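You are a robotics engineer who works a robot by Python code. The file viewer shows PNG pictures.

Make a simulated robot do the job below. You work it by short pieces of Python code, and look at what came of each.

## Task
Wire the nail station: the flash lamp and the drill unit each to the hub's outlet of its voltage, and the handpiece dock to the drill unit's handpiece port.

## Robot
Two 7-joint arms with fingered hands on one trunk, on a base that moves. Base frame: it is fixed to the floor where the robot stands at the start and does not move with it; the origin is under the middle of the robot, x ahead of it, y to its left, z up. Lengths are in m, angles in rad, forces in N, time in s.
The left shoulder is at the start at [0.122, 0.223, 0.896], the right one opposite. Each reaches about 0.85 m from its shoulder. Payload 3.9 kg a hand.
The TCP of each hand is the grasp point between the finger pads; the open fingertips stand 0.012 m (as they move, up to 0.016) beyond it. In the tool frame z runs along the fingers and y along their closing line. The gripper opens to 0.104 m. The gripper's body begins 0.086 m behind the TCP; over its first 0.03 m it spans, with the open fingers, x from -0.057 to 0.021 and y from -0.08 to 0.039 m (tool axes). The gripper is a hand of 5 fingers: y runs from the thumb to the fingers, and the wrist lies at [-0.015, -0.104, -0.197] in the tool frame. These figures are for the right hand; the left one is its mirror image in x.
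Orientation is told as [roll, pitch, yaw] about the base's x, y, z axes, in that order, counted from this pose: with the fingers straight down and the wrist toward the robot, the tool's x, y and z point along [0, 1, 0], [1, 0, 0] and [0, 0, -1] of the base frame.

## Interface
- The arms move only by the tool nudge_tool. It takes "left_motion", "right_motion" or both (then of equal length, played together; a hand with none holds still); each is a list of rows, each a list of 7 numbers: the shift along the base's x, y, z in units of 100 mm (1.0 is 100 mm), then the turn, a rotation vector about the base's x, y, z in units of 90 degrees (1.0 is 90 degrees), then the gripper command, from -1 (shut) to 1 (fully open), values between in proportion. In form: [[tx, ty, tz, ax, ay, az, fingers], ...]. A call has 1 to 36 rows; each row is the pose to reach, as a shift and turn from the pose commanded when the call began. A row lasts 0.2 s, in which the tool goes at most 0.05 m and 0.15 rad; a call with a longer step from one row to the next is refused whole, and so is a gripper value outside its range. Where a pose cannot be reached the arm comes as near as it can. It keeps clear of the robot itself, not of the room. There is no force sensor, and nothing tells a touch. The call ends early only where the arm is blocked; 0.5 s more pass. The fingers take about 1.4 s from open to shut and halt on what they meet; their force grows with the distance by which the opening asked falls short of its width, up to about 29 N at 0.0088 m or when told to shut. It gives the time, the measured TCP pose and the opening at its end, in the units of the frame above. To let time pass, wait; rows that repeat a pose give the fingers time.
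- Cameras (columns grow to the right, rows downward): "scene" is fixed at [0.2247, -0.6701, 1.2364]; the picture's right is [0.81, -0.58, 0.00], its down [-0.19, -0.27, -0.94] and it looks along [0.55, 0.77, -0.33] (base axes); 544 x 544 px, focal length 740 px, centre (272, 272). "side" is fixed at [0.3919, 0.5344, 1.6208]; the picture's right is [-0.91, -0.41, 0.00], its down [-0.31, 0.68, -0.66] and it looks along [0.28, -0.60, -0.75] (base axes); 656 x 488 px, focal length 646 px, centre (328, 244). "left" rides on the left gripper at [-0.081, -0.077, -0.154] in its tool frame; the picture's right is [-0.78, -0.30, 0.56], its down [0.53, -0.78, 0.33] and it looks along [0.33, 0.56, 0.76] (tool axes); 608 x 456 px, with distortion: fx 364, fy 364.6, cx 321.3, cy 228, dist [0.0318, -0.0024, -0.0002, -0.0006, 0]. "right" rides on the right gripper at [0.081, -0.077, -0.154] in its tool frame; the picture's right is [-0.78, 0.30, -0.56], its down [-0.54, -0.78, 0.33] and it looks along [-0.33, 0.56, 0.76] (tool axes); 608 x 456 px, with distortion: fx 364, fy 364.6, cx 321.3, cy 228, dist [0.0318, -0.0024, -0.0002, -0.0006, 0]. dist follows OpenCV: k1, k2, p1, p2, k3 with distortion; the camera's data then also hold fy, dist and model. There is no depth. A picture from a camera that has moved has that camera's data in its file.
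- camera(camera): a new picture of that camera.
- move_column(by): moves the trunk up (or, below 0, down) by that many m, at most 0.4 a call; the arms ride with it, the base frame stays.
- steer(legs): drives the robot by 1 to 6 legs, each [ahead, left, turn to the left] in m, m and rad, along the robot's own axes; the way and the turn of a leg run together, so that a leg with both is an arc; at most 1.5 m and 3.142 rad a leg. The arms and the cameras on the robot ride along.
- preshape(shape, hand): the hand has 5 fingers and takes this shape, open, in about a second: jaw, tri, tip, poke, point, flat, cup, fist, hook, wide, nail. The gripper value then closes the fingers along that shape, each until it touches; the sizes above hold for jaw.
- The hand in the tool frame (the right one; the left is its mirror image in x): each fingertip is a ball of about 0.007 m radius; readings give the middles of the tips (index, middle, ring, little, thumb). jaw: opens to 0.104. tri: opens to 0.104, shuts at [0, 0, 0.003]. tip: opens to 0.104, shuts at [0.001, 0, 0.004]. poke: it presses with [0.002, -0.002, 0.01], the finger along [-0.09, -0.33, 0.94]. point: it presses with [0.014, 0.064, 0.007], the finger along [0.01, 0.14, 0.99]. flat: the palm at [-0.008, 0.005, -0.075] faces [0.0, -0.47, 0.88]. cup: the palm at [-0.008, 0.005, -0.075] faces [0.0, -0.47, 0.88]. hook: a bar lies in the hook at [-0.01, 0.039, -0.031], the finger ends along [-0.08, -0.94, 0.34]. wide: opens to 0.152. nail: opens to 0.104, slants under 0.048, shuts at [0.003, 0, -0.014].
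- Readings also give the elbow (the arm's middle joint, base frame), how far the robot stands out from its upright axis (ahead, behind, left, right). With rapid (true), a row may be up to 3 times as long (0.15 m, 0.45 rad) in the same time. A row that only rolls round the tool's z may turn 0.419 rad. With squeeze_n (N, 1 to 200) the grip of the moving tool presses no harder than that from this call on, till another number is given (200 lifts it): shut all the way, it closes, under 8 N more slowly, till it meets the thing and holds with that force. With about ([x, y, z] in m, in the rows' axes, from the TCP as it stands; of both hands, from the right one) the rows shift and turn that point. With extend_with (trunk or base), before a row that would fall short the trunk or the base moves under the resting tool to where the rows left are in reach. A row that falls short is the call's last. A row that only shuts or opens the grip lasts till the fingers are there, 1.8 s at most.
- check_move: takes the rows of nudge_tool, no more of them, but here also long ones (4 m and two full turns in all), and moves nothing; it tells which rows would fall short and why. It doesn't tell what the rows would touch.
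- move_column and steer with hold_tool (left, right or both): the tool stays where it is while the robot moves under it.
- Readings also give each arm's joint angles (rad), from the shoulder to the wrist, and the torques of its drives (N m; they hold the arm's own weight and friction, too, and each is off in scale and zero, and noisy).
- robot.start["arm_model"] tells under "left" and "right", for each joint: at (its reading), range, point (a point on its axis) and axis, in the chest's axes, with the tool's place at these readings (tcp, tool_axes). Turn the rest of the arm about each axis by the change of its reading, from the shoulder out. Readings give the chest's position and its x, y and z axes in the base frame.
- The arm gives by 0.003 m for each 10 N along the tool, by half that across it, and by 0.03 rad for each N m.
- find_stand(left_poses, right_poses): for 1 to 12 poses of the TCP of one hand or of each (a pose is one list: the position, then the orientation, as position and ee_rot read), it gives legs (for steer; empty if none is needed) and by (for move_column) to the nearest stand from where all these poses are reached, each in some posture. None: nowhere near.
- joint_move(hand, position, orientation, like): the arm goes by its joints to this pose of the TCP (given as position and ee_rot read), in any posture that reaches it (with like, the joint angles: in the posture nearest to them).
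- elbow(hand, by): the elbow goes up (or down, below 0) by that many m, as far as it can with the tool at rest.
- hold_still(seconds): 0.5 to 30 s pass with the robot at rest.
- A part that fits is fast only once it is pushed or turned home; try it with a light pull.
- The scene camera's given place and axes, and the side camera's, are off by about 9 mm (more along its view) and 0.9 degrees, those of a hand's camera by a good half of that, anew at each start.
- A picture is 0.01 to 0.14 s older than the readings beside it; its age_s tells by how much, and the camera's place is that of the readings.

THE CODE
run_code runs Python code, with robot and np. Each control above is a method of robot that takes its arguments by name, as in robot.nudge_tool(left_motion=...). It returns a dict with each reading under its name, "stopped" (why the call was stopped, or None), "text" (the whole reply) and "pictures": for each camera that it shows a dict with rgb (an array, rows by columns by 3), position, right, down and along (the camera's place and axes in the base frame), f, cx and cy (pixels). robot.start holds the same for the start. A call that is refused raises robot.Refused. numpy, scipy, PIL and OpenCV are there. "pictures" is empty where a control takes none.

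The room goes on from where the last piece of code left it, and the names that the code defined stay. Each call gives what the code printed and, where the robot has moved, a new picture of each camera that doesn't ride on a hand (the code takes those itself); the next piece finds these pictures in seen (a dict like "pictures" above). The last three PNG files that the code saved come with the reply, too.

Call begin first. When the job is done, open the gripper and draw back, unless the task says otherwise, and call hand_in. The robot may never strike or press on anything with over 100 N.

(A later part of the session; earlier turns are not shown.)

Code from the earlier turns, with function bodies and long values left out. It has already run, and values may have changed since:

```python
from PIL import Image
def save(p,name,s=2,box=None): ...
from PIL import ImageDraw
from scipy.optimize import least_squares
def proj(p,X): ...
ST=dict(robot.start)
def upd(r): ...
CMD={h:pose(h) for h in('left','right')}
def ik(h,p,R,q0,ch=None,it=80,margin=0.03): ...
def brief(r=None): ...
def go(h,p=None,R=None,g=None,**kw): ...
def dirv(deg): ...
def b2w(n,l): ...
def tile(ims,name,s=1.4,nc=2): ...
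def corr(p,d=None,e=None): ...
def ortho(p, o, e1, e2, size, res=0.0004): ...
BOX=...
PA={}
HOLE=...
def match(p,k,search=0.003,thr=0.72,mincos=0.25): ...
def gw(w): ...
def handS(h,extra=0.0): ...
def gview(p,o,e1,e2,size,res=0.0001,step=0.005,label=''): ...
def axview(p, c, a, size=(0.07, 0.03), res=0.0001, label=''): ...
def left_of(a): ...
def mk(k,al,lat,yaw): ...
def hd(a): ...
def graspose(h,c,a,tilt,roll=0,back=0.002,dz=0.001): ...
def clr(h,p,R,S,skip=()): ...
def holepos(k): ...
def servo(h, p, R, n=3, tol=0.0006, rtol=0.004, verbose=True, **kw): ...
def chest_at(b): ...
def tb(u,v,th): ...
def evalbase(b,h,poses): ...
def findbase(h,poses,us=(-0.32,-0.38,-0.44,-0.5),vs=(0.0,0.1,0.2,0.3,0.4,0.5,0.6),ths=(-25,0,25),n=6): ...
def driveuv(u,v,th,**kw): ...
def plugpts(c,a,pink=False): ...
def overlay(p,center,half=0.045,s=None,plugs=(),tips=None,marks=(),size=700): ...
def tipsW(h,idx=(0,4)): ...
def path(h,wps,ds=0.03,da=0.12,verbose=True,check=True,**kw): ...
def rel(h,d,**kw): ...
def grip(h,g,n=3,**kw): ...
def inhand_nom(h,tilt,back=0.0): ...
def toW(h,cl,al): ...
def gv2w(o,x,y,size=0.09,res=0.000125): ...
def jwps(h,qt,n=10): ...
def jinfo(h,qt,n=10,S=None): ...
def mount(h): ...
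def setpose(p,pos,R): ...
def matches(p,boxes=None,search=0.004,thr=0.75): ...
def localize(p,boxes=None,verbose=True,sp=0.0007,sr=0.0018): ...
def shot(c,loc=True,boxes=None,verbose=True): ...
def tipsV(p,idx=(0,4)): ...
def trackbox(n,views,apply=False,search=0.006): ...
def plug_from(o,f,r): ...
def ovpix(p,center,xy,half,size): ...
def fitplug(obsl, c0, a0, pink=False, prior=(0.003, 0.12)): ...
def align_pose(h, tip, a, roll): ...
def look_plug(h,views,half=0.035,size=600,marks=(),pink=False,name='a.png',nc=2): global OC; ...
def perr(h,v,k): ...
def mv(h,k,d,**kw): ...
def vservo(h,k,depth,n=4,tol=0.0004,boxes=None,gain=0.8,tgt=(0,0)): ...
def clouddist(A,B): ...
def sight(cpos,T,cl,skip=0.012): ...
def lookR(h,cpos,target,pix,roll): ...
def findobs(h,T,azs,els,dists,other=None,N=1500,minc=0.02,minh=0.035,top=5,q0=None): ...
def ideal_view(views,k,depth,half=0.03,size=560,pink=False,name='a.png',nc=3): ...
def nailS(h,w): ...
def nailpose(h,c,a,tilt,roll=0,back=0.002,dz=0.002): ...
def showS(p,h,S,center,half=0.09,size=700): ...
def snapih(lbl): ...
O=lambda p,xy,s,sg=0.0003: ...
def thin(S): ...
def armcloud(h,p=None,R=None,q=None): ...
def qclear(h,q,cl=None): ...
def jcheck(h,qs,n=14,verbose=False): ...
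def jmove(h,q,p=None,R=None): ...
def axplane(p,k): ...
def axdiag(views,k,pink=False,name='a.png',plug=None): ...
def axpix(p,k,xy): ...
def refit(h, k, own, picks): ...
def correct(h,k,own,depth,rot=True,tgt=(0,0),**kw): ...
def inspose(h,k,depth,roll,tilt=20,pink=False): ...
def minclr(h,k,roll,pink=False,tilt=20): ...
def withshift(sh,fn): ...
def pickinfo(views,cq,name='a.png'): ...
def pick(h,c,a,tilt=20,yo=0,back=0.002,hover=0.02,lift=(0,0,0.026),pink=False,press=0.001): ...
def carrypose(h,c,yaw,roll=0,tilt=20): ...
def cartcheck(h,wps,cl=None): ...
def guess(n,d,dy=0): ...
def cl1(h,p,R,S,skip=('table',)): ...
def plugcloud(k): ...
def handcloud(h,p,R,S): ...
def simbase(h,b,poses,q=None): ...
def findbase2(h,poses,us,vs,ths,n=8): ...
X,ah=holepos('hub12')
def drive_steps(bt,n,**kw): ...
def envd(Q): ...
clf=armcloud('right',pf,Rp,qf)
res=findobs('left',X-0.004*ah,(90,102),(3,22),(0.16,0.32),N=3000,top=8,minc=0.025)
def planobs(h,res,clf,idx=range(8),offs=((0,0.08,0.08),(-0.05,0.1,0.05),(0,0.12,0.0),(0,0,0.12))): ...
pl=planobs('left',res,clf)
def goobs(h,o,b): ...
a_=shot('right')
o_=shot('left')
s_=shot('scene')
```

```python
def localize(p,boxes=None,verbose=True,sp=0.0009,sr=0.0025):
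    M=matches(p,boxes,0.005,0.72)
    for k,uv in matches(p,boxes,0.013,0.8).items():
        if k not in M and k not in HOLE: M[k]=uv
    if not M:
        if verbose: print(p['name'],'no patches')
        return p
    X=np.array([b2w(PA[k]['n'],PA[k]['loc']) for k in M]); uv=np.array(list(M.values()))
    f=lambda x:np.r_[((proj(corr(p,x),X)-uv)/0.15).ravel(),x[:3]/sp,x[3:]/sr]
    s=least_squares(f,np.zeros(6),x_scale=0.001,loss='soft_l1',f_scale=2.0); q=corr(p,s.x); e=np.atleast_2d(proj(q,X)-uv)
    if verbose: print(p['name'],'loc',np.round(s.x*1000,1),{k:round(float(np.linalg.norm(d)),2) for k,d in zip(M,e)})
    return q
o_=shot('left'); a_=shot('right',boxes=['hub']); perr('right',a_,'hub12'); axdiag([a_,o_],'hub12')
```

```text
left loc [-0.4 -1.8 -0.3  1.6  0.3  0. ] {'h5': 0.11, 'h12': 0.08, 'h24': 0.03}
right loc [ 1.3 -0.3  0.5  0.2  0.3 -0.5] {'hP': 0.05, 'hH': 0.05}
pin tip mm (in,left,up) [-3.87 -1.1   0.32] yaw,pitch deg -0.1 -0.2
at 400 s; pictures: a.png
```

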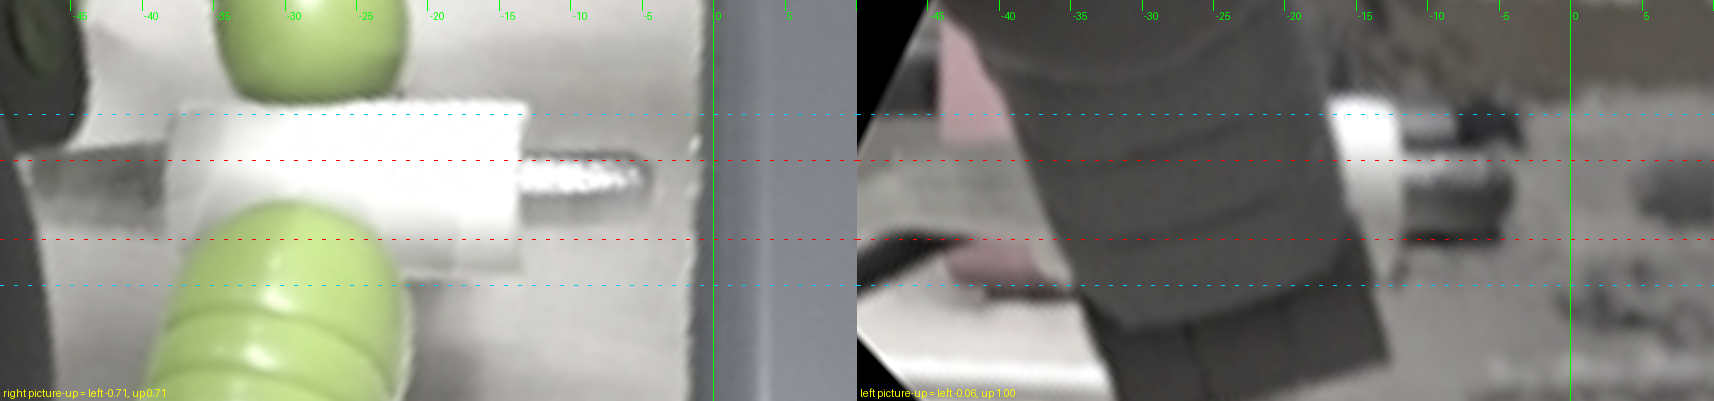

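```python
mv('right','hub12',[0,0.0005,-0.0009]); mv('right','hub12',[0.008,0,0],ds=0.0015,verbose=True); upd(robot.hold_still(seconds=0.5))
a_=shot('right',boxes=['hub']); o_=shot('left'); e=perr('right',a_,'hub12'); axdiag([a_,o_],'hub12'); print(ST['right_joint torques'])
```

```text
right at [0.665  0.1423 0.8197] err mm [-2.2  0.3  0.8] rot [-0.003  0.001 -0.001] w 0.0056 q [ 0.94 -0.06 -1.46  0.87 -0.03 -1.65  2.29]
right loc [ 2.9 -0.2  0.8 -0.5  0.5 -0.6] {'hP': 0.08, 'hH': 0.08}
left loc [-0.2 -1.2 -0.4  2.6  0.  -1.1] {'h12': 0.02}
pin tip mm (in,left,up) [ 3.88 -0.81 -0.62] yaw,pitch deg -0.2 -0.2
[18.31, -3.76, 4.15, 3.34, -1.31, 0.08, -0.12]
at 403 s; pictures: scene, side, a.png
```

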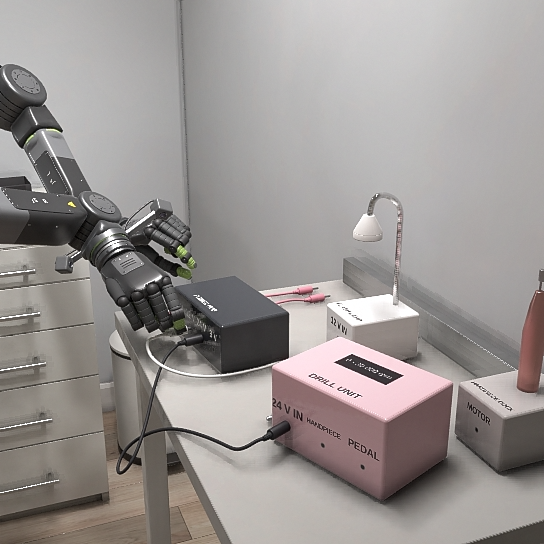

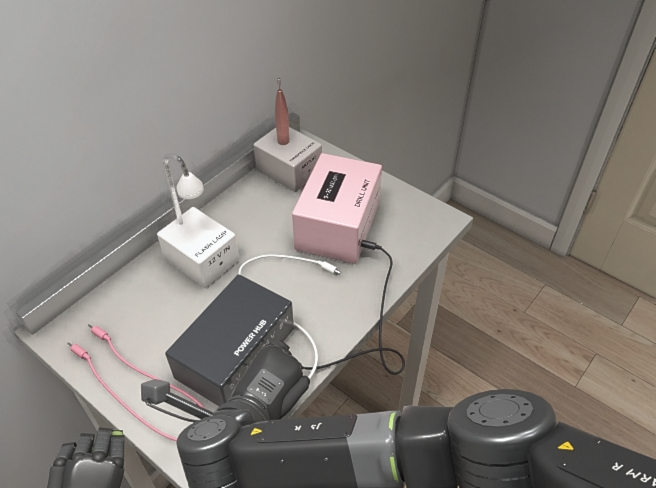

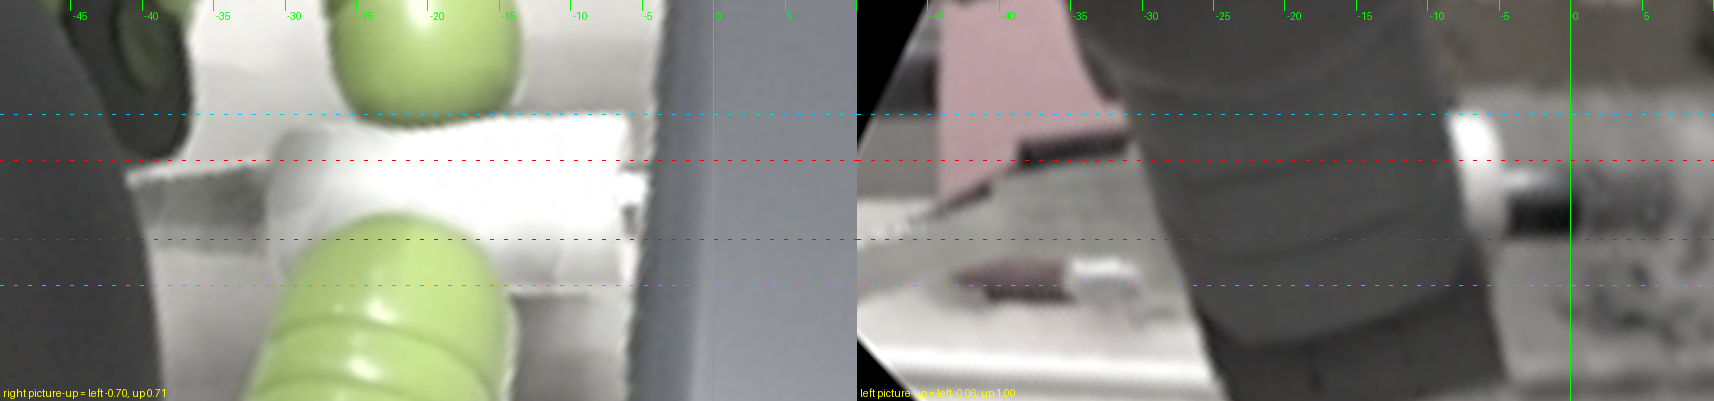

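```python
import inspect
print(brief())
```

```text
t 402.8 stopped None
  left [0.7875 0.3248 0.8463] [ 0.556 -0.878 -1.63 ] w 0.0129 q [ 0.988  0.686 -1.876  1.307 -1.543 -0.815  2.512]
  right [0.6653 0.1425 0.8197] [ 0.315 -0.374 -1.776] w 0.0056 q [ 0.939 -0.059 -1.456  0.873 -0.031 -1.649  2.29 ]
None
at 403 s; pictures: none, as the robot has not moved
```

```python
own=shot('right'); ob=shot('left'); sc=shot('scene')
trackbox('hub',[sc])
perr('right',own,'hub12')
axdiag([own,ob],'hub12')
tile([own,ob],'b.png',1.5,2)
```

```text
right loc [ 3.  -0.5  0.6 -2.1 -0.3 -0.3] {'hP': 0.07, 'hH': 0.07, 'dSL': 0.06, 'l12': 0.08, 'lIN': 0.11}
left loc [-0.2 -1.2 -0.4  2.6  0.  -1.1] {'h12': 0.02}
hub moved by mm,mm,deg [-0.03  0.11 -0.04] n [3] rms px 0.07 from start [-13.9  15.1] 0.2
pin tip mm (in,left,up) [ 3.9  -0.62 -0.53] yaw,pitch deg -0.2 -0.1
at 403 s; pictures: a.png, b.png
```

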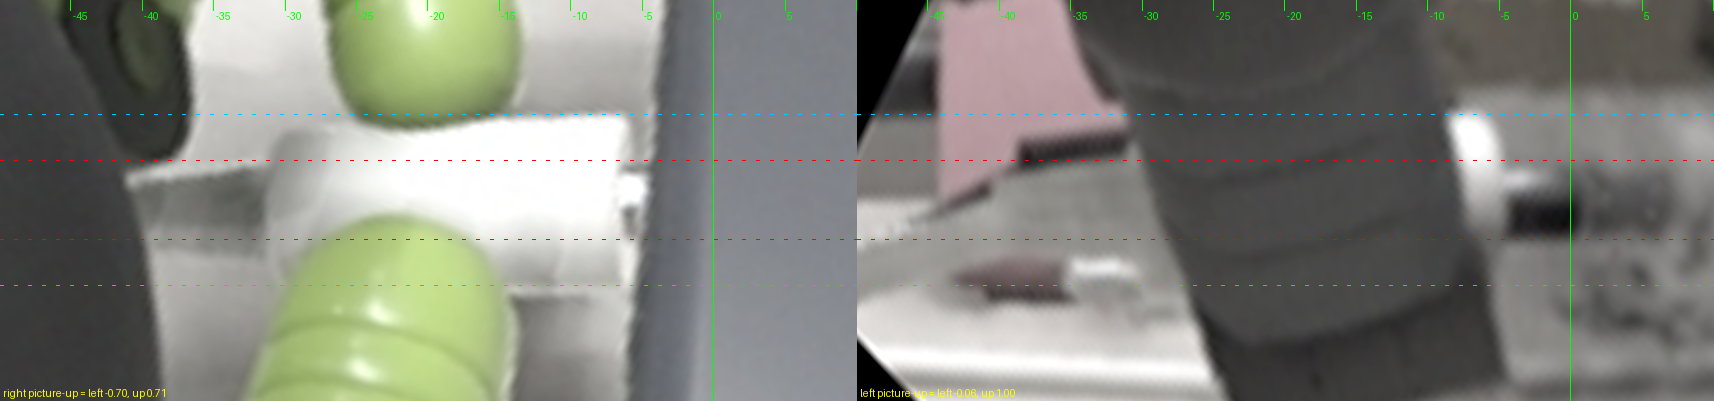

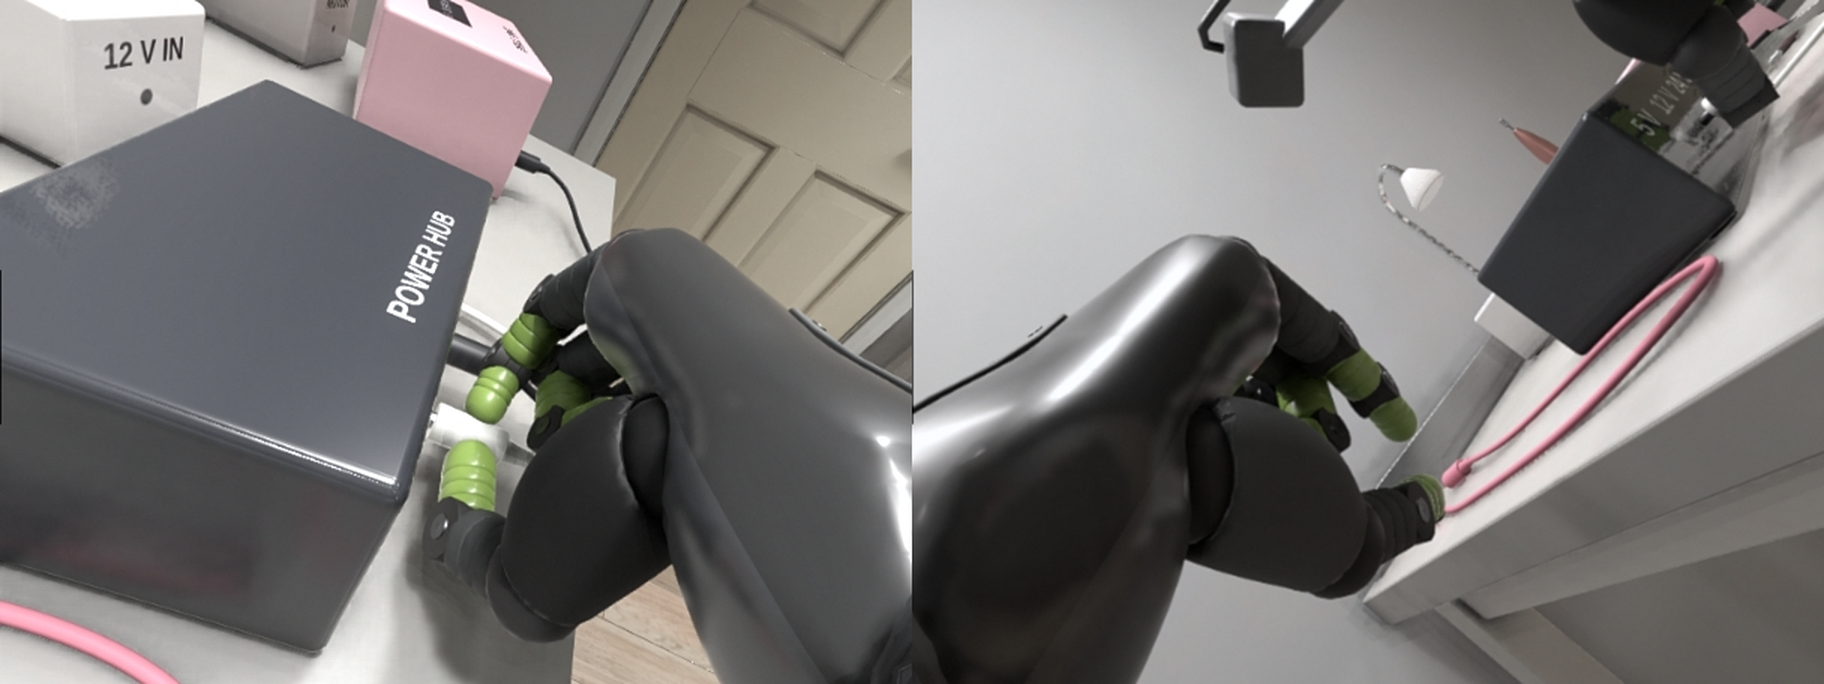

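```python
grip('right',-1,n=2,squeeze_n=20,verbose=False)
mv('right','hub12',[0.005,0,0],ds=0.001)
upd(robot.hold_still(seconds=0.5))
own=shot('right'); ob=shot('left'); sc=shot('scene')
trackbox('hub',[sc],apply=True)
perr('right',own,'hub12'); brief()
axdiag([own,ob],'hub12')
```

```text
right loc [ 2.2 -1.2  0.1 -1.9 -0.2  1.3] {'hP': 0.12, 'hH': 0.14, 'l12': 0.12, 'lIN': 0.08, 'lamp': 0.09, 'dSL': 0.1}
left loc [ 0.2 -1.4 -0.4  1.3  0.5 -0.1] {'h5': 0.09, 'h12': 0.07}
hub moved by mm,mm,deg [-0.07 -0.1   0.22] n [2] rms px 0.01 from start [-14.   14.9] 0.4
pin tip mm (in,left,up) [ 7.23 -0.45 -0.92] yaw,pitch deg -0.5 -0.2
t 405.4 stopped None
  left [0.7872 0.3243 0.8477] [ 0.556 -0.878 -1.631] w 0.0129 q [ 0.988  0.686 -1.878  1.306 -1.545 -0.815  2.513]
  right [0.6685 0.1423 0.8189] [ 0.314 -0.373 -1.777] w 0.0046 q [ 0.942 -0.079 -1.452  0.836 -0.031 -1.634  2.286]
at 405 s; pictures: scene, side, a.png
```

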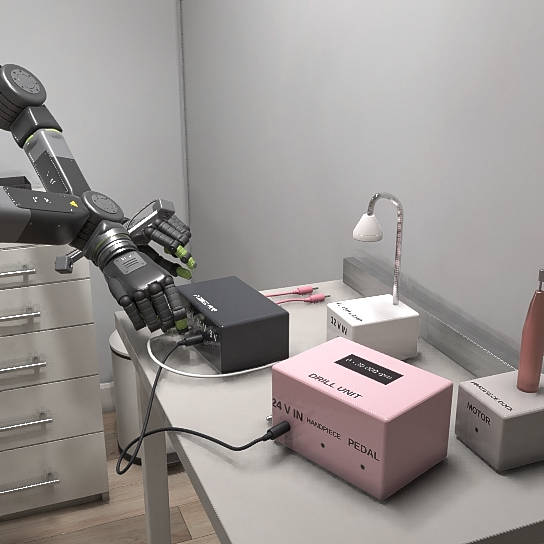

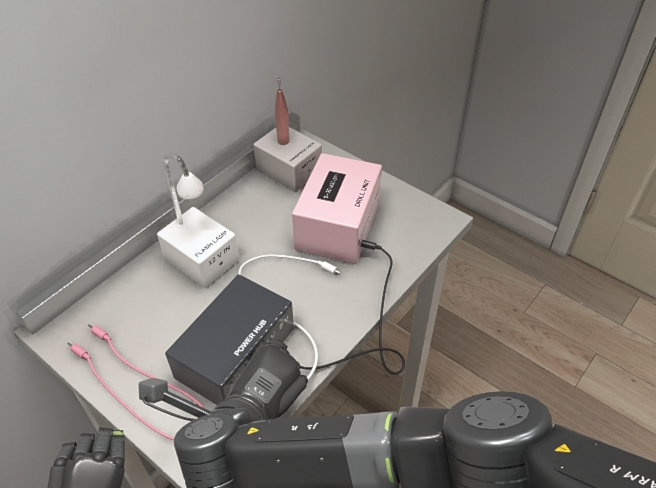

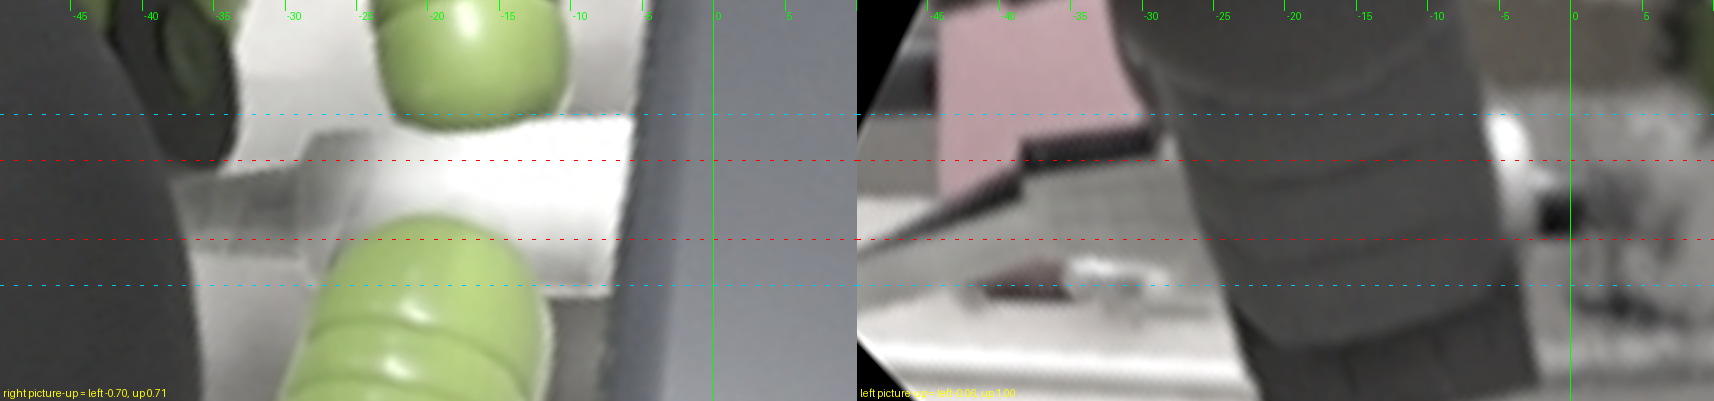

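```python
mv('right','hub12',[0.0035,0,0.0003],ds=0.001)
upd(robot.hold_still(seconds=0.5))
own=shot('right'); ob=shot('left'); sc=shot('scene')
trackbox('hub',[sc],apply=True)
perr('right',own,'hub12'); brief()
axdiag([own,ob],'hub12')
```

```text
right loc [ 2.7 -1.3  0.5 -3.4 -1.8 -0.2] {'hP': 0.26, 'hH': 0.36, 'dSL': 0.13, 'l12': 0.13, 'lIN': 0.09, 'lamp': 0.11}
left loc [ 0.2 -1.4 -0.5  2.6  0.7 -0.8] {'h5': 0.02}
hub moved by mm,mm,deg [ 0.    0.   -0.03] n [2] rms px 0.0 from start [-14.   14.9] 0.4
pin tip mm (in,left,up) [11.5  -0.34 -0.4 ] yaw,pitch deg -0.4 -0.2
t 407.1 stopped None
  left [0.7874 0.3246 0.8476] [ 0.556 -0.878 -1.63 ] w 0.0129 q [ 0.988  0.686 -1.878  1.306 -1.545 -0.815  2.513]
  right [0.6724 0.143  0.8202] [ 0.314 -0.374 -1.777] w 0.0045 q [ 0.948 -0.093 -1.449  0.805 -0.031 -1.618  2.283]
at 407 s; pictures: scene, side, a.png
```

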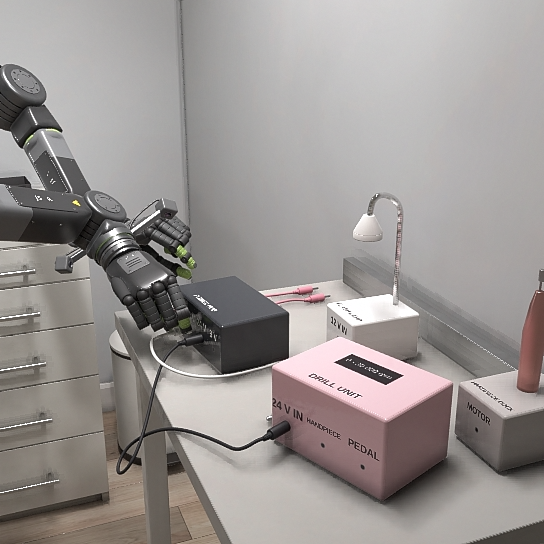

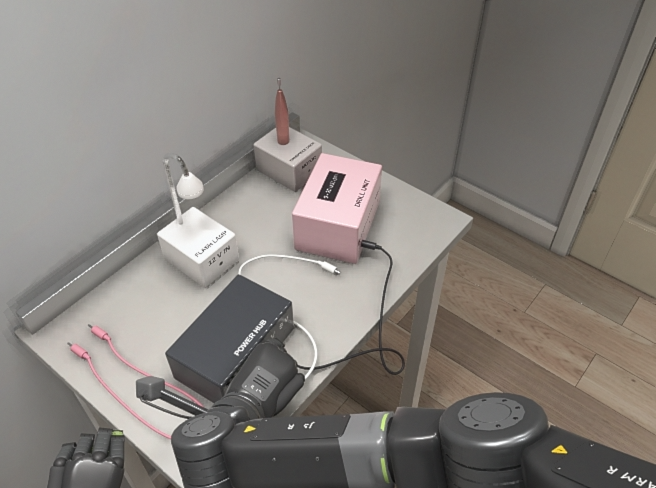

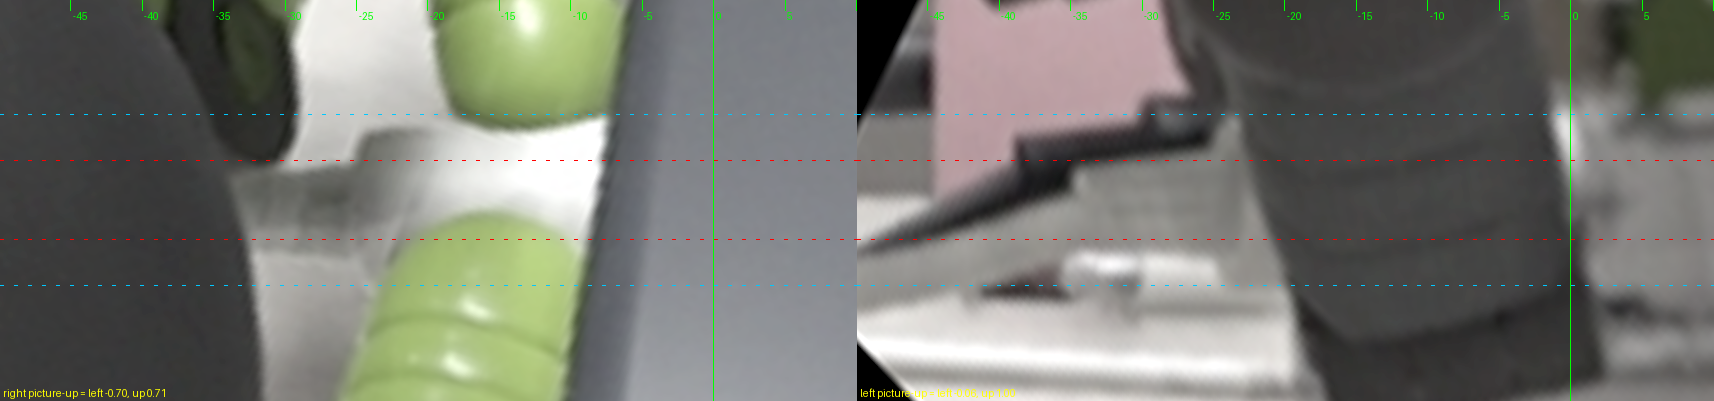

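```python
mv('right','hub12',[0.0018,0,0],ds=0.001)
upd(robot.hold_still(seconds=0.5))
own=shot('right'); ob=shot('left'); sc=shot('scene')
trackbox('hub',[sc],apply=True)
perr('right',own,'hub12')
mv('right','hub12',[-0.0045,0,0],ds=0.001)
upd(robot.hold_still(seconds=0.5))
own2=shot('right'); ob2=shot('left'); sc=shot('scene')
trackbox('hub',[sc],apply=True)
perr('right',own2,'hub12'); brief()
axdiag([own,ob,own2,ob2],'hub12')
```

```text
right loc [ 2.1 -1.2  0.5 -2.4 -0.2  1.1] {'hP': 0.22, 'hH': 0.31, 'dSL': 0.12, 'l12': 0.17, 'lIN': 0.09, 'lamp': 0.15}
left loc [ 0.2 -1.3 -0.5  2.4  0.7 -0.7] {'h5': 0.02}
hub moved by mm,mm,deg [ 0.   -0.01  0.  ] n [2] rms px 0.0 from start [-14.   14.9] 0.4
pin tip mm (in,left,up) [12.19 -0.32 -0.28] yaw,pitch deg -0.5 -0.2
right loc [ 2.3 -0.5  0.1 -2.3  0.3 -0.1] {'hP': 0.23, 'hH': 0.32, 'dSL': 0.11, 'l12': 0.18, 'lIN': 0.07, 'lamp': 0.14}
left loc [ 0.2 -1.4 -0.5  2.6  0.8 -0.8] {'h5': 0.02}
hub moved by mm,mm,deg [ 0.    0.01 -0.02] n [2] rms px 0.0 from start [-14.   14.9] 0.4
pin tip mm (in,left,up) [11.36 -0.31 -0.51] yaw,pitch deg -0.3 -0.1
t 409.9 stopped None
  left [0.7876 0.3245 0.8475] [ 0.556 -0.878 -1.63 ] w 0.0129 q [ 0.988  0.688 -1.876  1.309 -1.543 -0.815  2.51 ]
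  right [0.6722 0.1409 0.8198] [ 0.316 -0.372 -1.776] w 0.0045 q [ 0.96  -0.086 -1.484  0.819  0.002 -1.623  2.299]
at 410 s; pictures: scene, side, a.png
```

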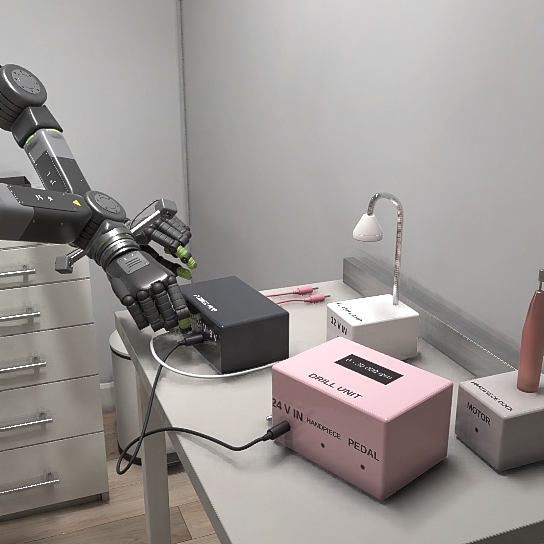

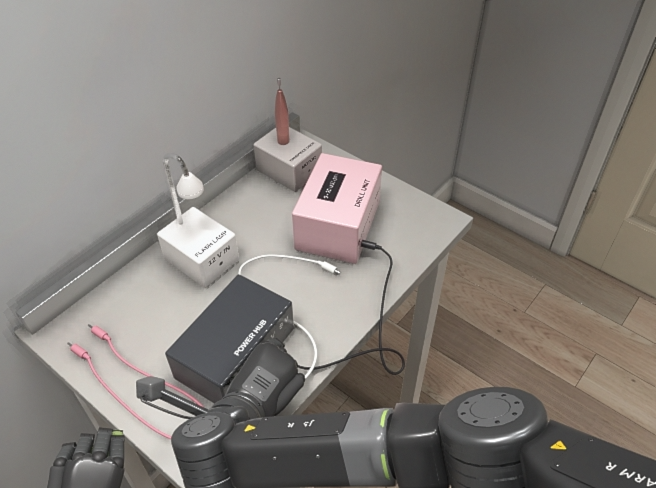

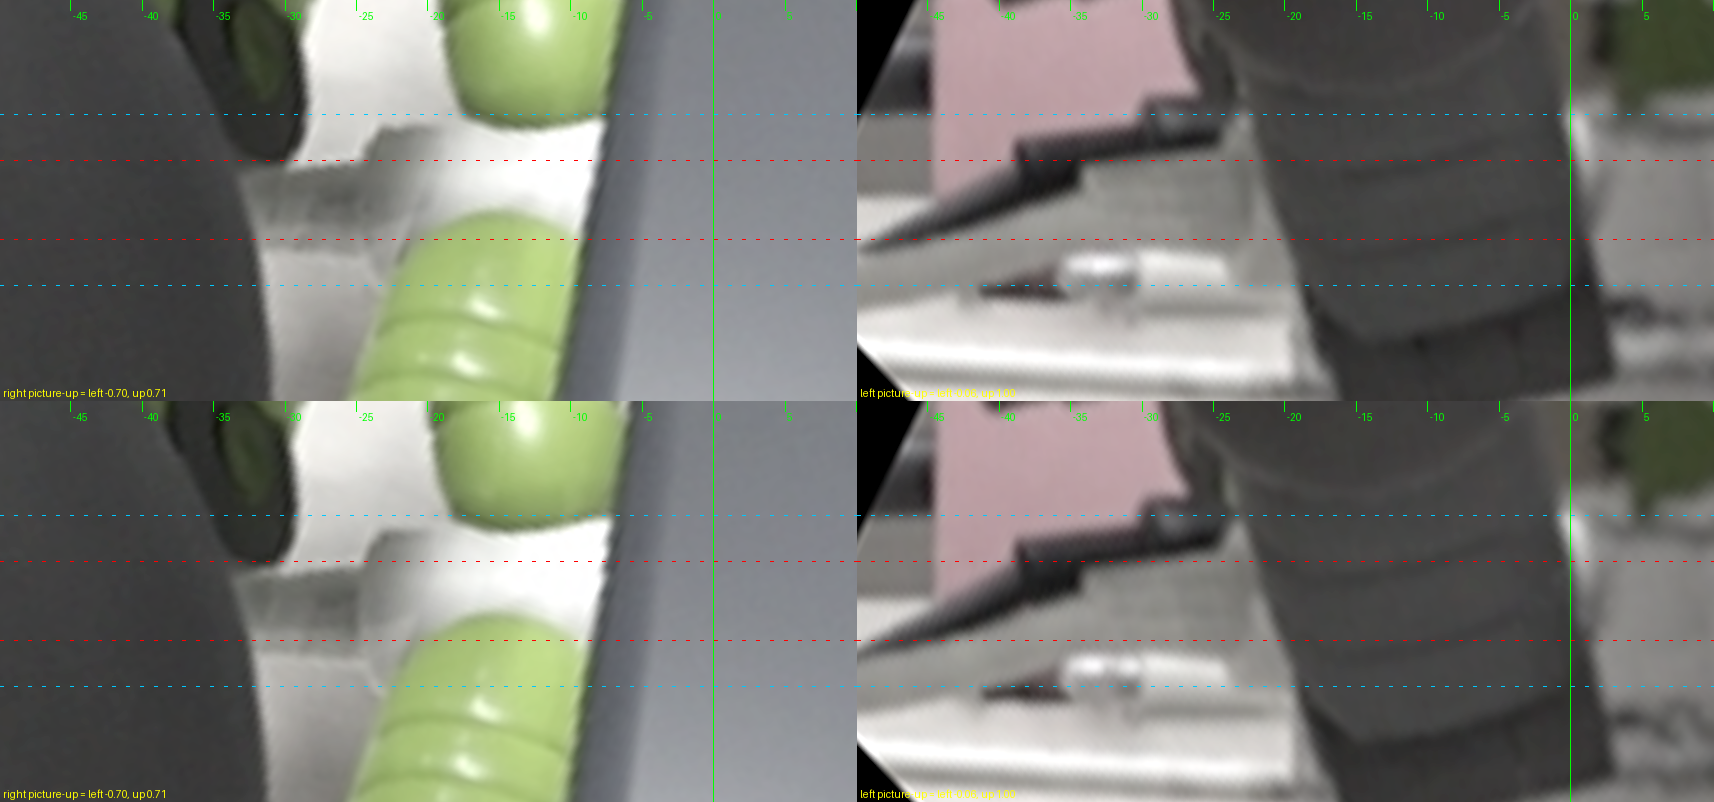

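```python
mv('right','hub12',[0.002,0,0],ds=0.001)
grip('right',gw(0.018),n=3,verbose=False)
own=shot('right'); ob=shot('left')
axdiag([own,ob],'hub12'); brief()
print(CMD['right'][1][:,2])
tile([own,ob],'b.png',1.5,2)
```

```text
right loc [ 2.7 -1.2  0.4 -3.3  0.8  0.4] {'hP': 0.19, 'hH': 0.28, 'dSL': 0.11, 'l12': 0.06, 'lIN': 0.07}
left loc [ 0.2 -1.3 -0.5  2.5  0.8 -0.7] {'h5': 0.02}
t 412.3 stopped None
  left [0.7876 0.3244 0.8474] [ 0.556 -0.878 -1.63 ] w 0.0129 q [ 0.988  0.688 -1.876  1.311 -1.543 -0.815  2.508]
  right [0.6742 0.1429 0.8204] [ 0.316 -0.374 -1.776] w 0.0177 q [ 0.962 -0.091 -1.482  0.808  0.003 -1.62   2.299]
[ 0.2348 -0.4001 -0.8859]
at 412 s; pictures: scene, side, a.png, b.png
```

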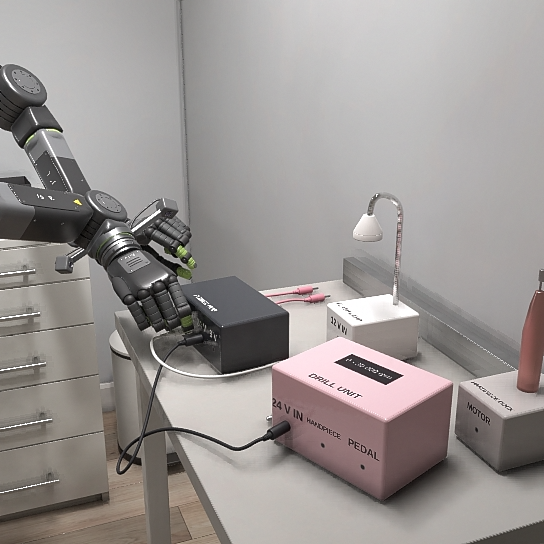

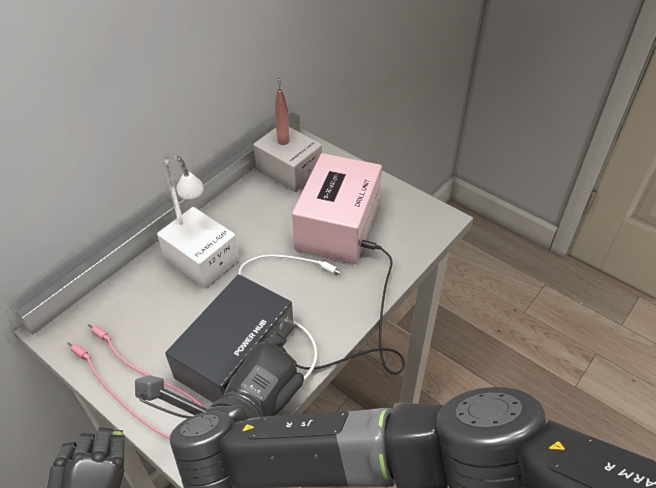

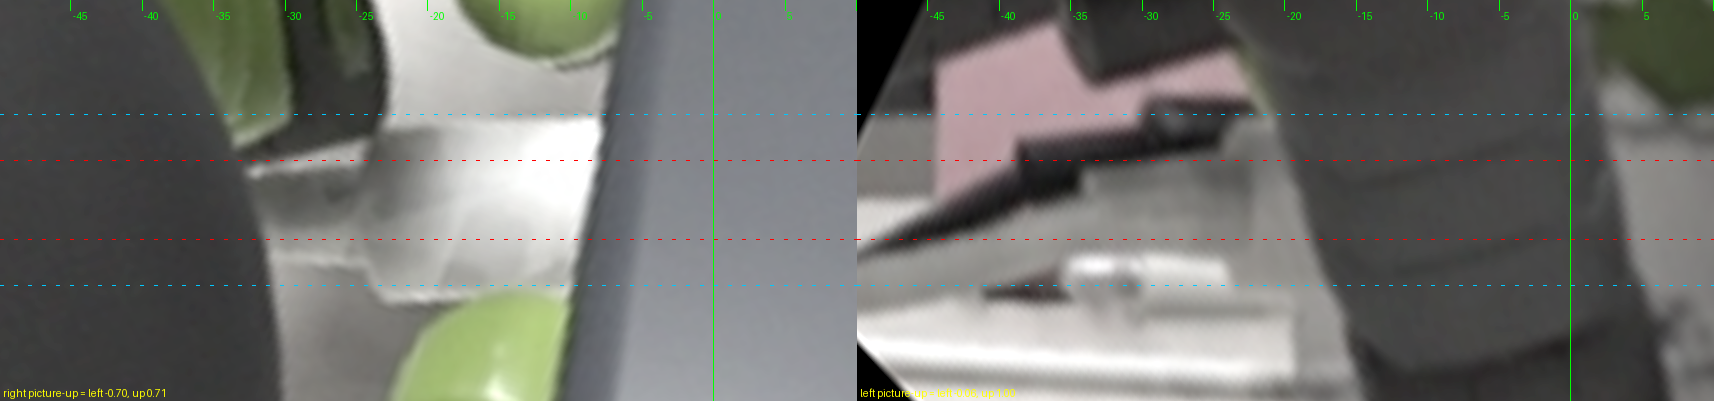

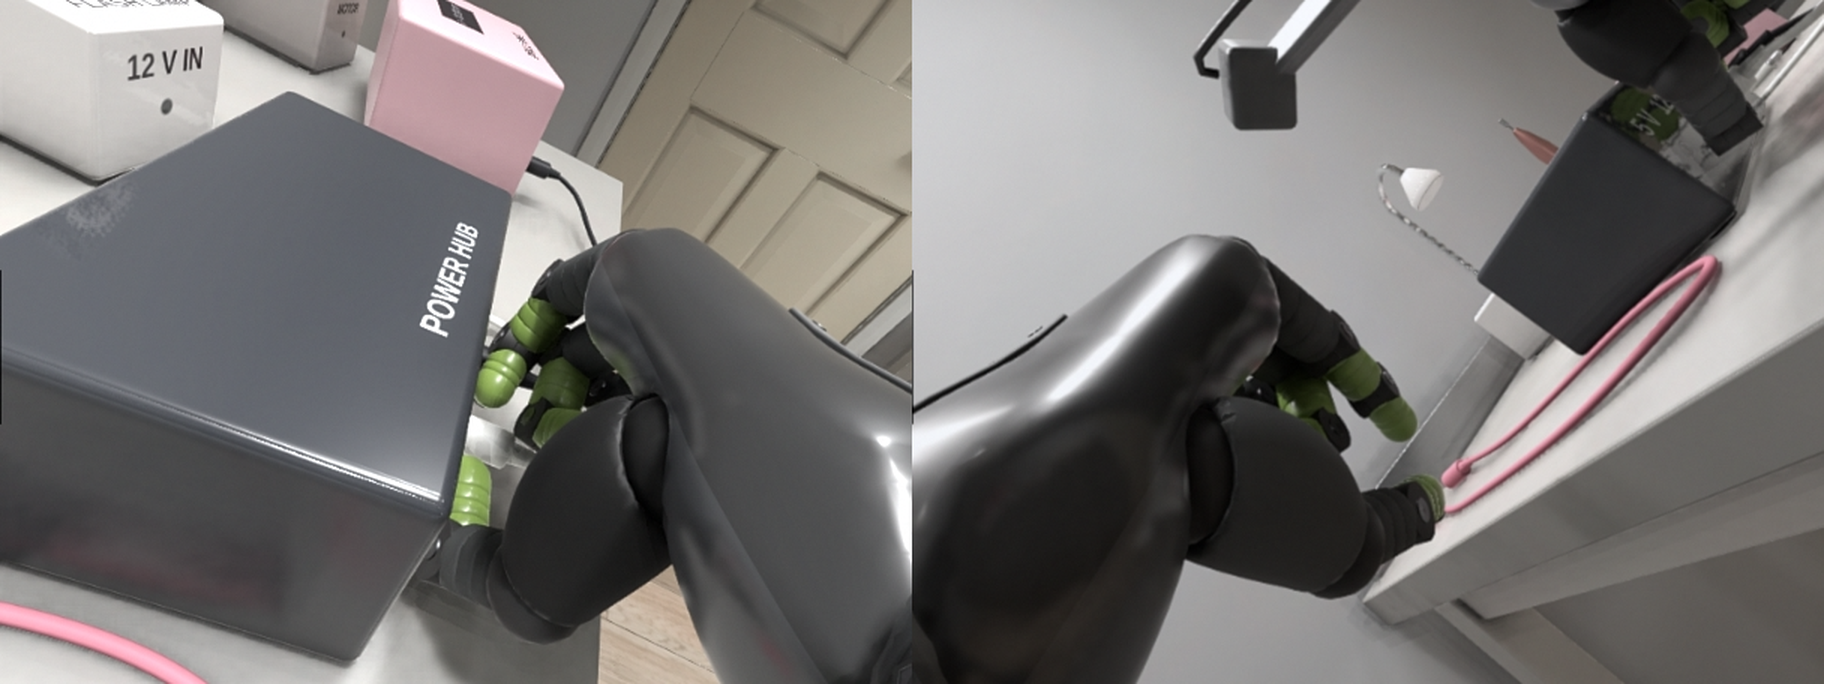

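```python
z=CMD['right'][1][:,2]
rel('right',-0.004*ah,ds=0.002,verbose=False)
rel('right',-0.03*z,ds=0.006,verbose=False)
rel('right',-0.05*z+[0,0,0.02],verbose=False)
own=shot('right'); ob=shot('left'); sc=shot('scene')
trackbox('hub',[sc],apply=True); trackbox('drill',[sc],apply=False)
axdiag([own,ob],'hub12'); brief()
tile([own,ob],'b.png',1.5,2)
```

```text
right loc [ 1.3 -0.9  1.1 -1.7  0.8  0.7] {'hP': 0.19, 'hH': 0.15, 'dSL': 0.09, 'dSR': 0.17, 'dD': 0.12, 'dU': 0.02, 'l12': 0.13, 'lIN': 0.01, 'lF': 0.01, 'lL': 0.07, 'kH': 0.04, 'kD': 0.07, 'lamp': 0.1, 'kM': 0.13}
left loc [-0.1 -2.5 -0.2  0.  -0.7  0.4] {'h5': 0.17, 'h12': 0.11, 'h24': 0.08}
hub moved by mm,mm,deg [ 0.01  0.01 -0.02] n [4] rms px 0.01 from start [-13.9  14.9] 0.4
drill moved by mm,mm,deg [-0.04 -0.05  0.03] n [9] rms px 0.05 from start [0.3 0.2] -0.2
t 415.7 stopped None
  left [0.7873 0.3242 0.8456] [ 0.556 -0.878 -1.63 ] w 0.0129 q [ 0.988  0.688 -1.876  1.309 -1.543 -0.815  2.51 ]
  right [0.6508 0.1743 0.9122] [ 0.316 -0.374 -1.777] w 0.0177 q [ 1.031  0.028 -1.433  1.253  0.033 -1.955  2.22 ]
at 416 s; pictures: scene, side, a.png, b.png
```

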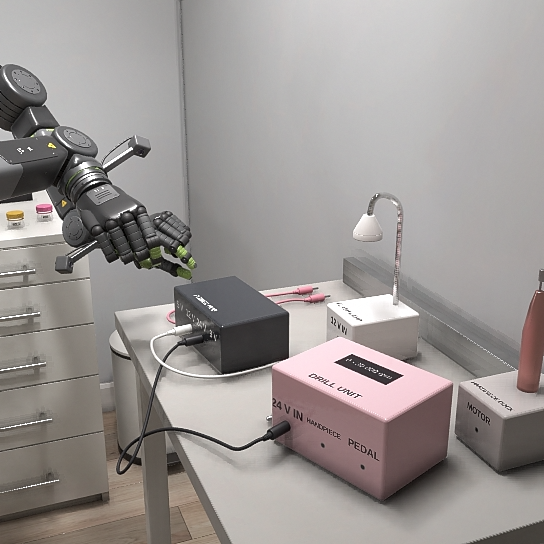

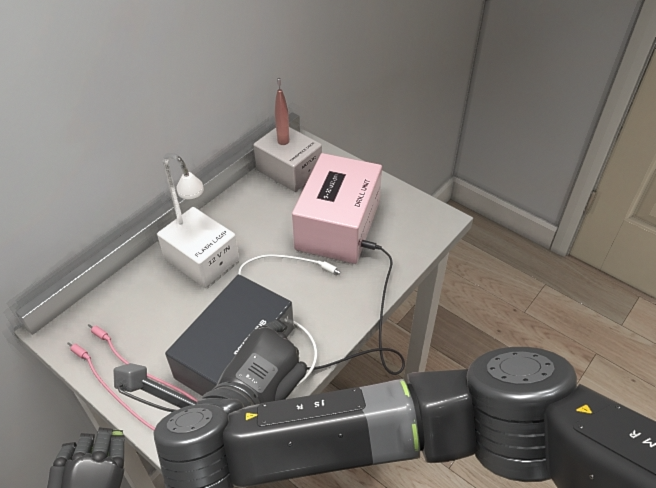

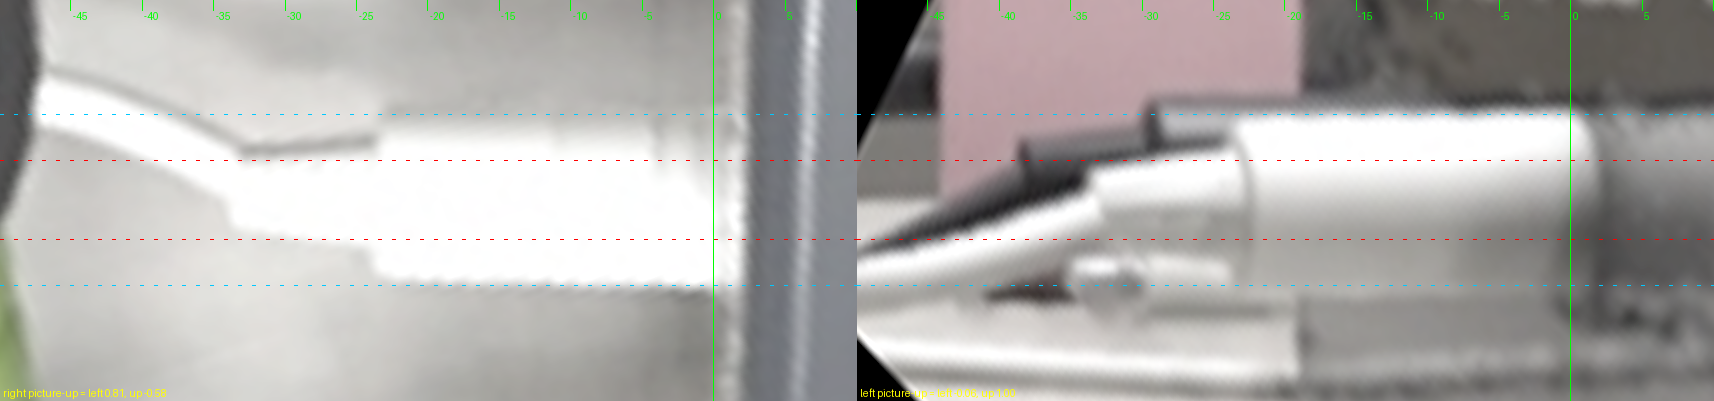

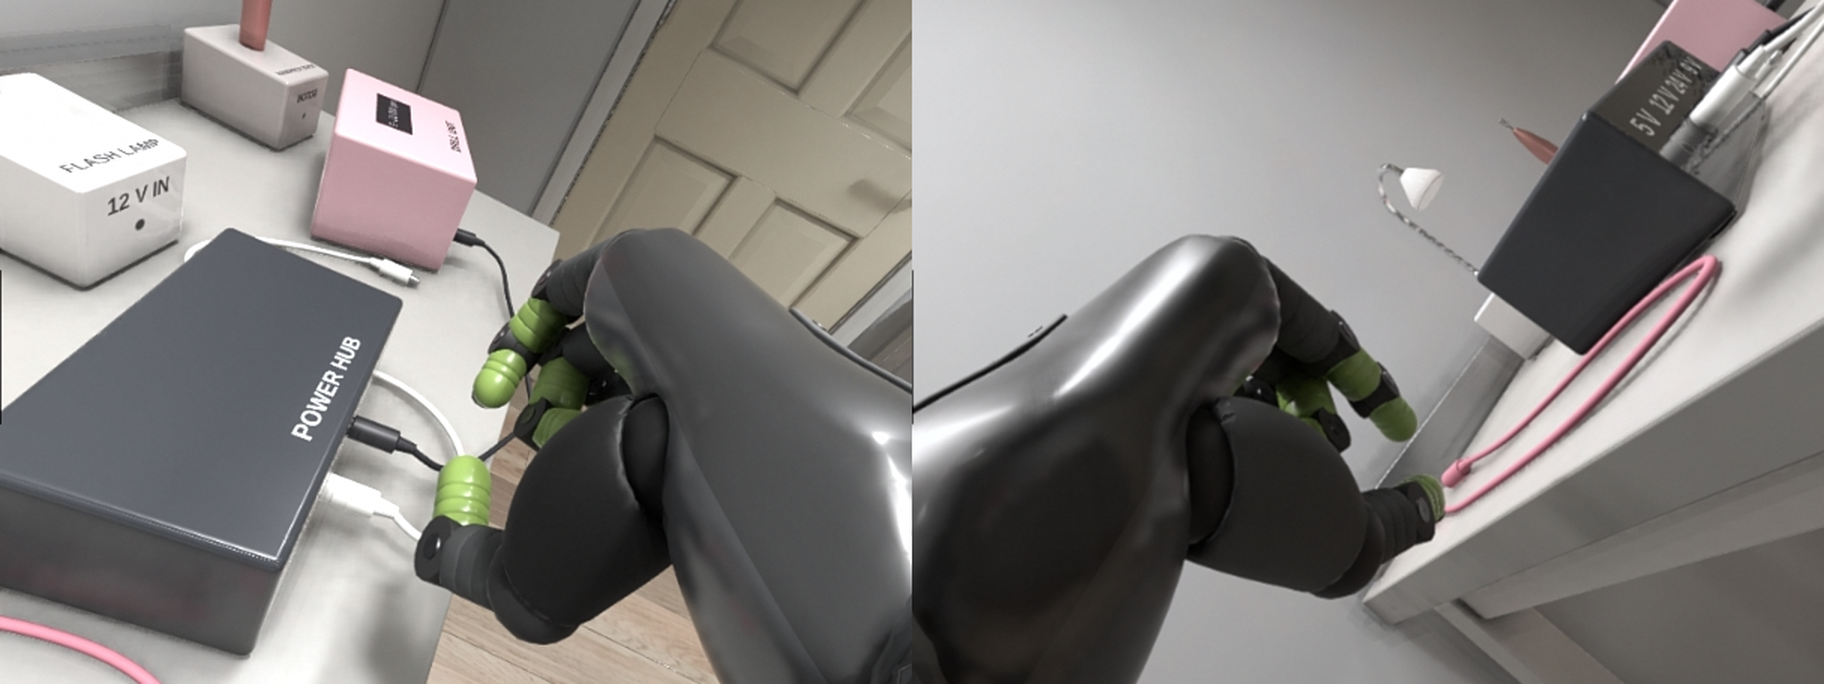

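```python
sd=shot('side'); sc=shot('scene'); own=shot('right')
def topv(p,c,size=(0.36,0.36),res=0.0005,z=0.804,grid=0.05):
    o=np.array([c[0],c[1],z]); a=ortho(p,o,np.array([0,-1.,0]),np.array([-1.,0,0]),size,res)
    hi=np.percentile(a,99.5); im=Image.fromarray((255*np.clip(a/hi,0,1)).astype(np.uint8)); d=ImageDraw.Draw(im); W,H=im.size
    f=lambda x,y:(W/2-(y-c[1])/res,H/2-(x-c[0])/res)
    for x in np.arange(np.ceil((c[0]-size[1]/2)/grid)*grid,c[0]+size[1]/2,grid):
        for y in np.arange(np.ceil((c[1]-size[0]/2)/grid)*grid,c[1]+size[0]/2,grid):
            u,v=f(x,y); d.line([(u-3,v),(u+3,v)],fill=(255,0,0)); d.line([(u,v-3),(u,v+3)],fill=(255,0,0))
        d.text((2,f(x,0)[1]-5),'%.2f'%x,fill=(255,255,0))
    for y in np.arange(np.ceil((c[1]-size[0]/2)/grid)*grid,c[1]+size[0]/2,grid): d.text((f(0,y)[0]-10,2),'%.2f'%y,fill=(255,255,0))
    for n,b in BOX.items():
        a_=dirv(b['yaw']); l_=left_of(a_); cc=np.r_[b['c'],0]
        try: P=[b2w(n,np.array([u,v,0])) for u,v in((0,-b['w']/2),(0,b['w']/2),(b['d'],b['w']/2),(b['d'],-b['w']/2),(0,-b['w']/2))]
        except Exception as e: print(e); continue
        d.line([f(q[0],q[1]) for q in P],fill=(0,255,255))
    return im
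tile([topv(sd,(0.69,0.0)),topv(own,(0.69,0.0))],'a.png',1.2,2)
print(holepos('lamp'),holepos('dock'),holepos('dhp'))
```

```text
right loc [ 1.3 -0.9  1.1 -1.6  0.9  0.7] {'hP': 0.17, 'hH': 0.13, 'dSL': 0.11, 'dSR': 0.18, 'dD': 0.12, 'dU': 0.02, 'l12': 0.13, 'lIN': 0.02, 'lF': 0.02, 'lL': 0.07, 'kH': 0.05, 'kD': 0.08, 'lamp': 0.09, 'kM': 0.14}
(array([ 0.8225, -0.0015,  0.8307]), array([ 0.9659, -0.2588,  0.    ])) (array([ 0.7886, -0.258 ,  0.8303]), array([ 0.9677, -0.2521,  0.    ])) (array([ 0.6411, -0.1843,  0.8301]), array([0.9927, 0.1206, 0.    ]))
at 416 s; pictures: a.png
```

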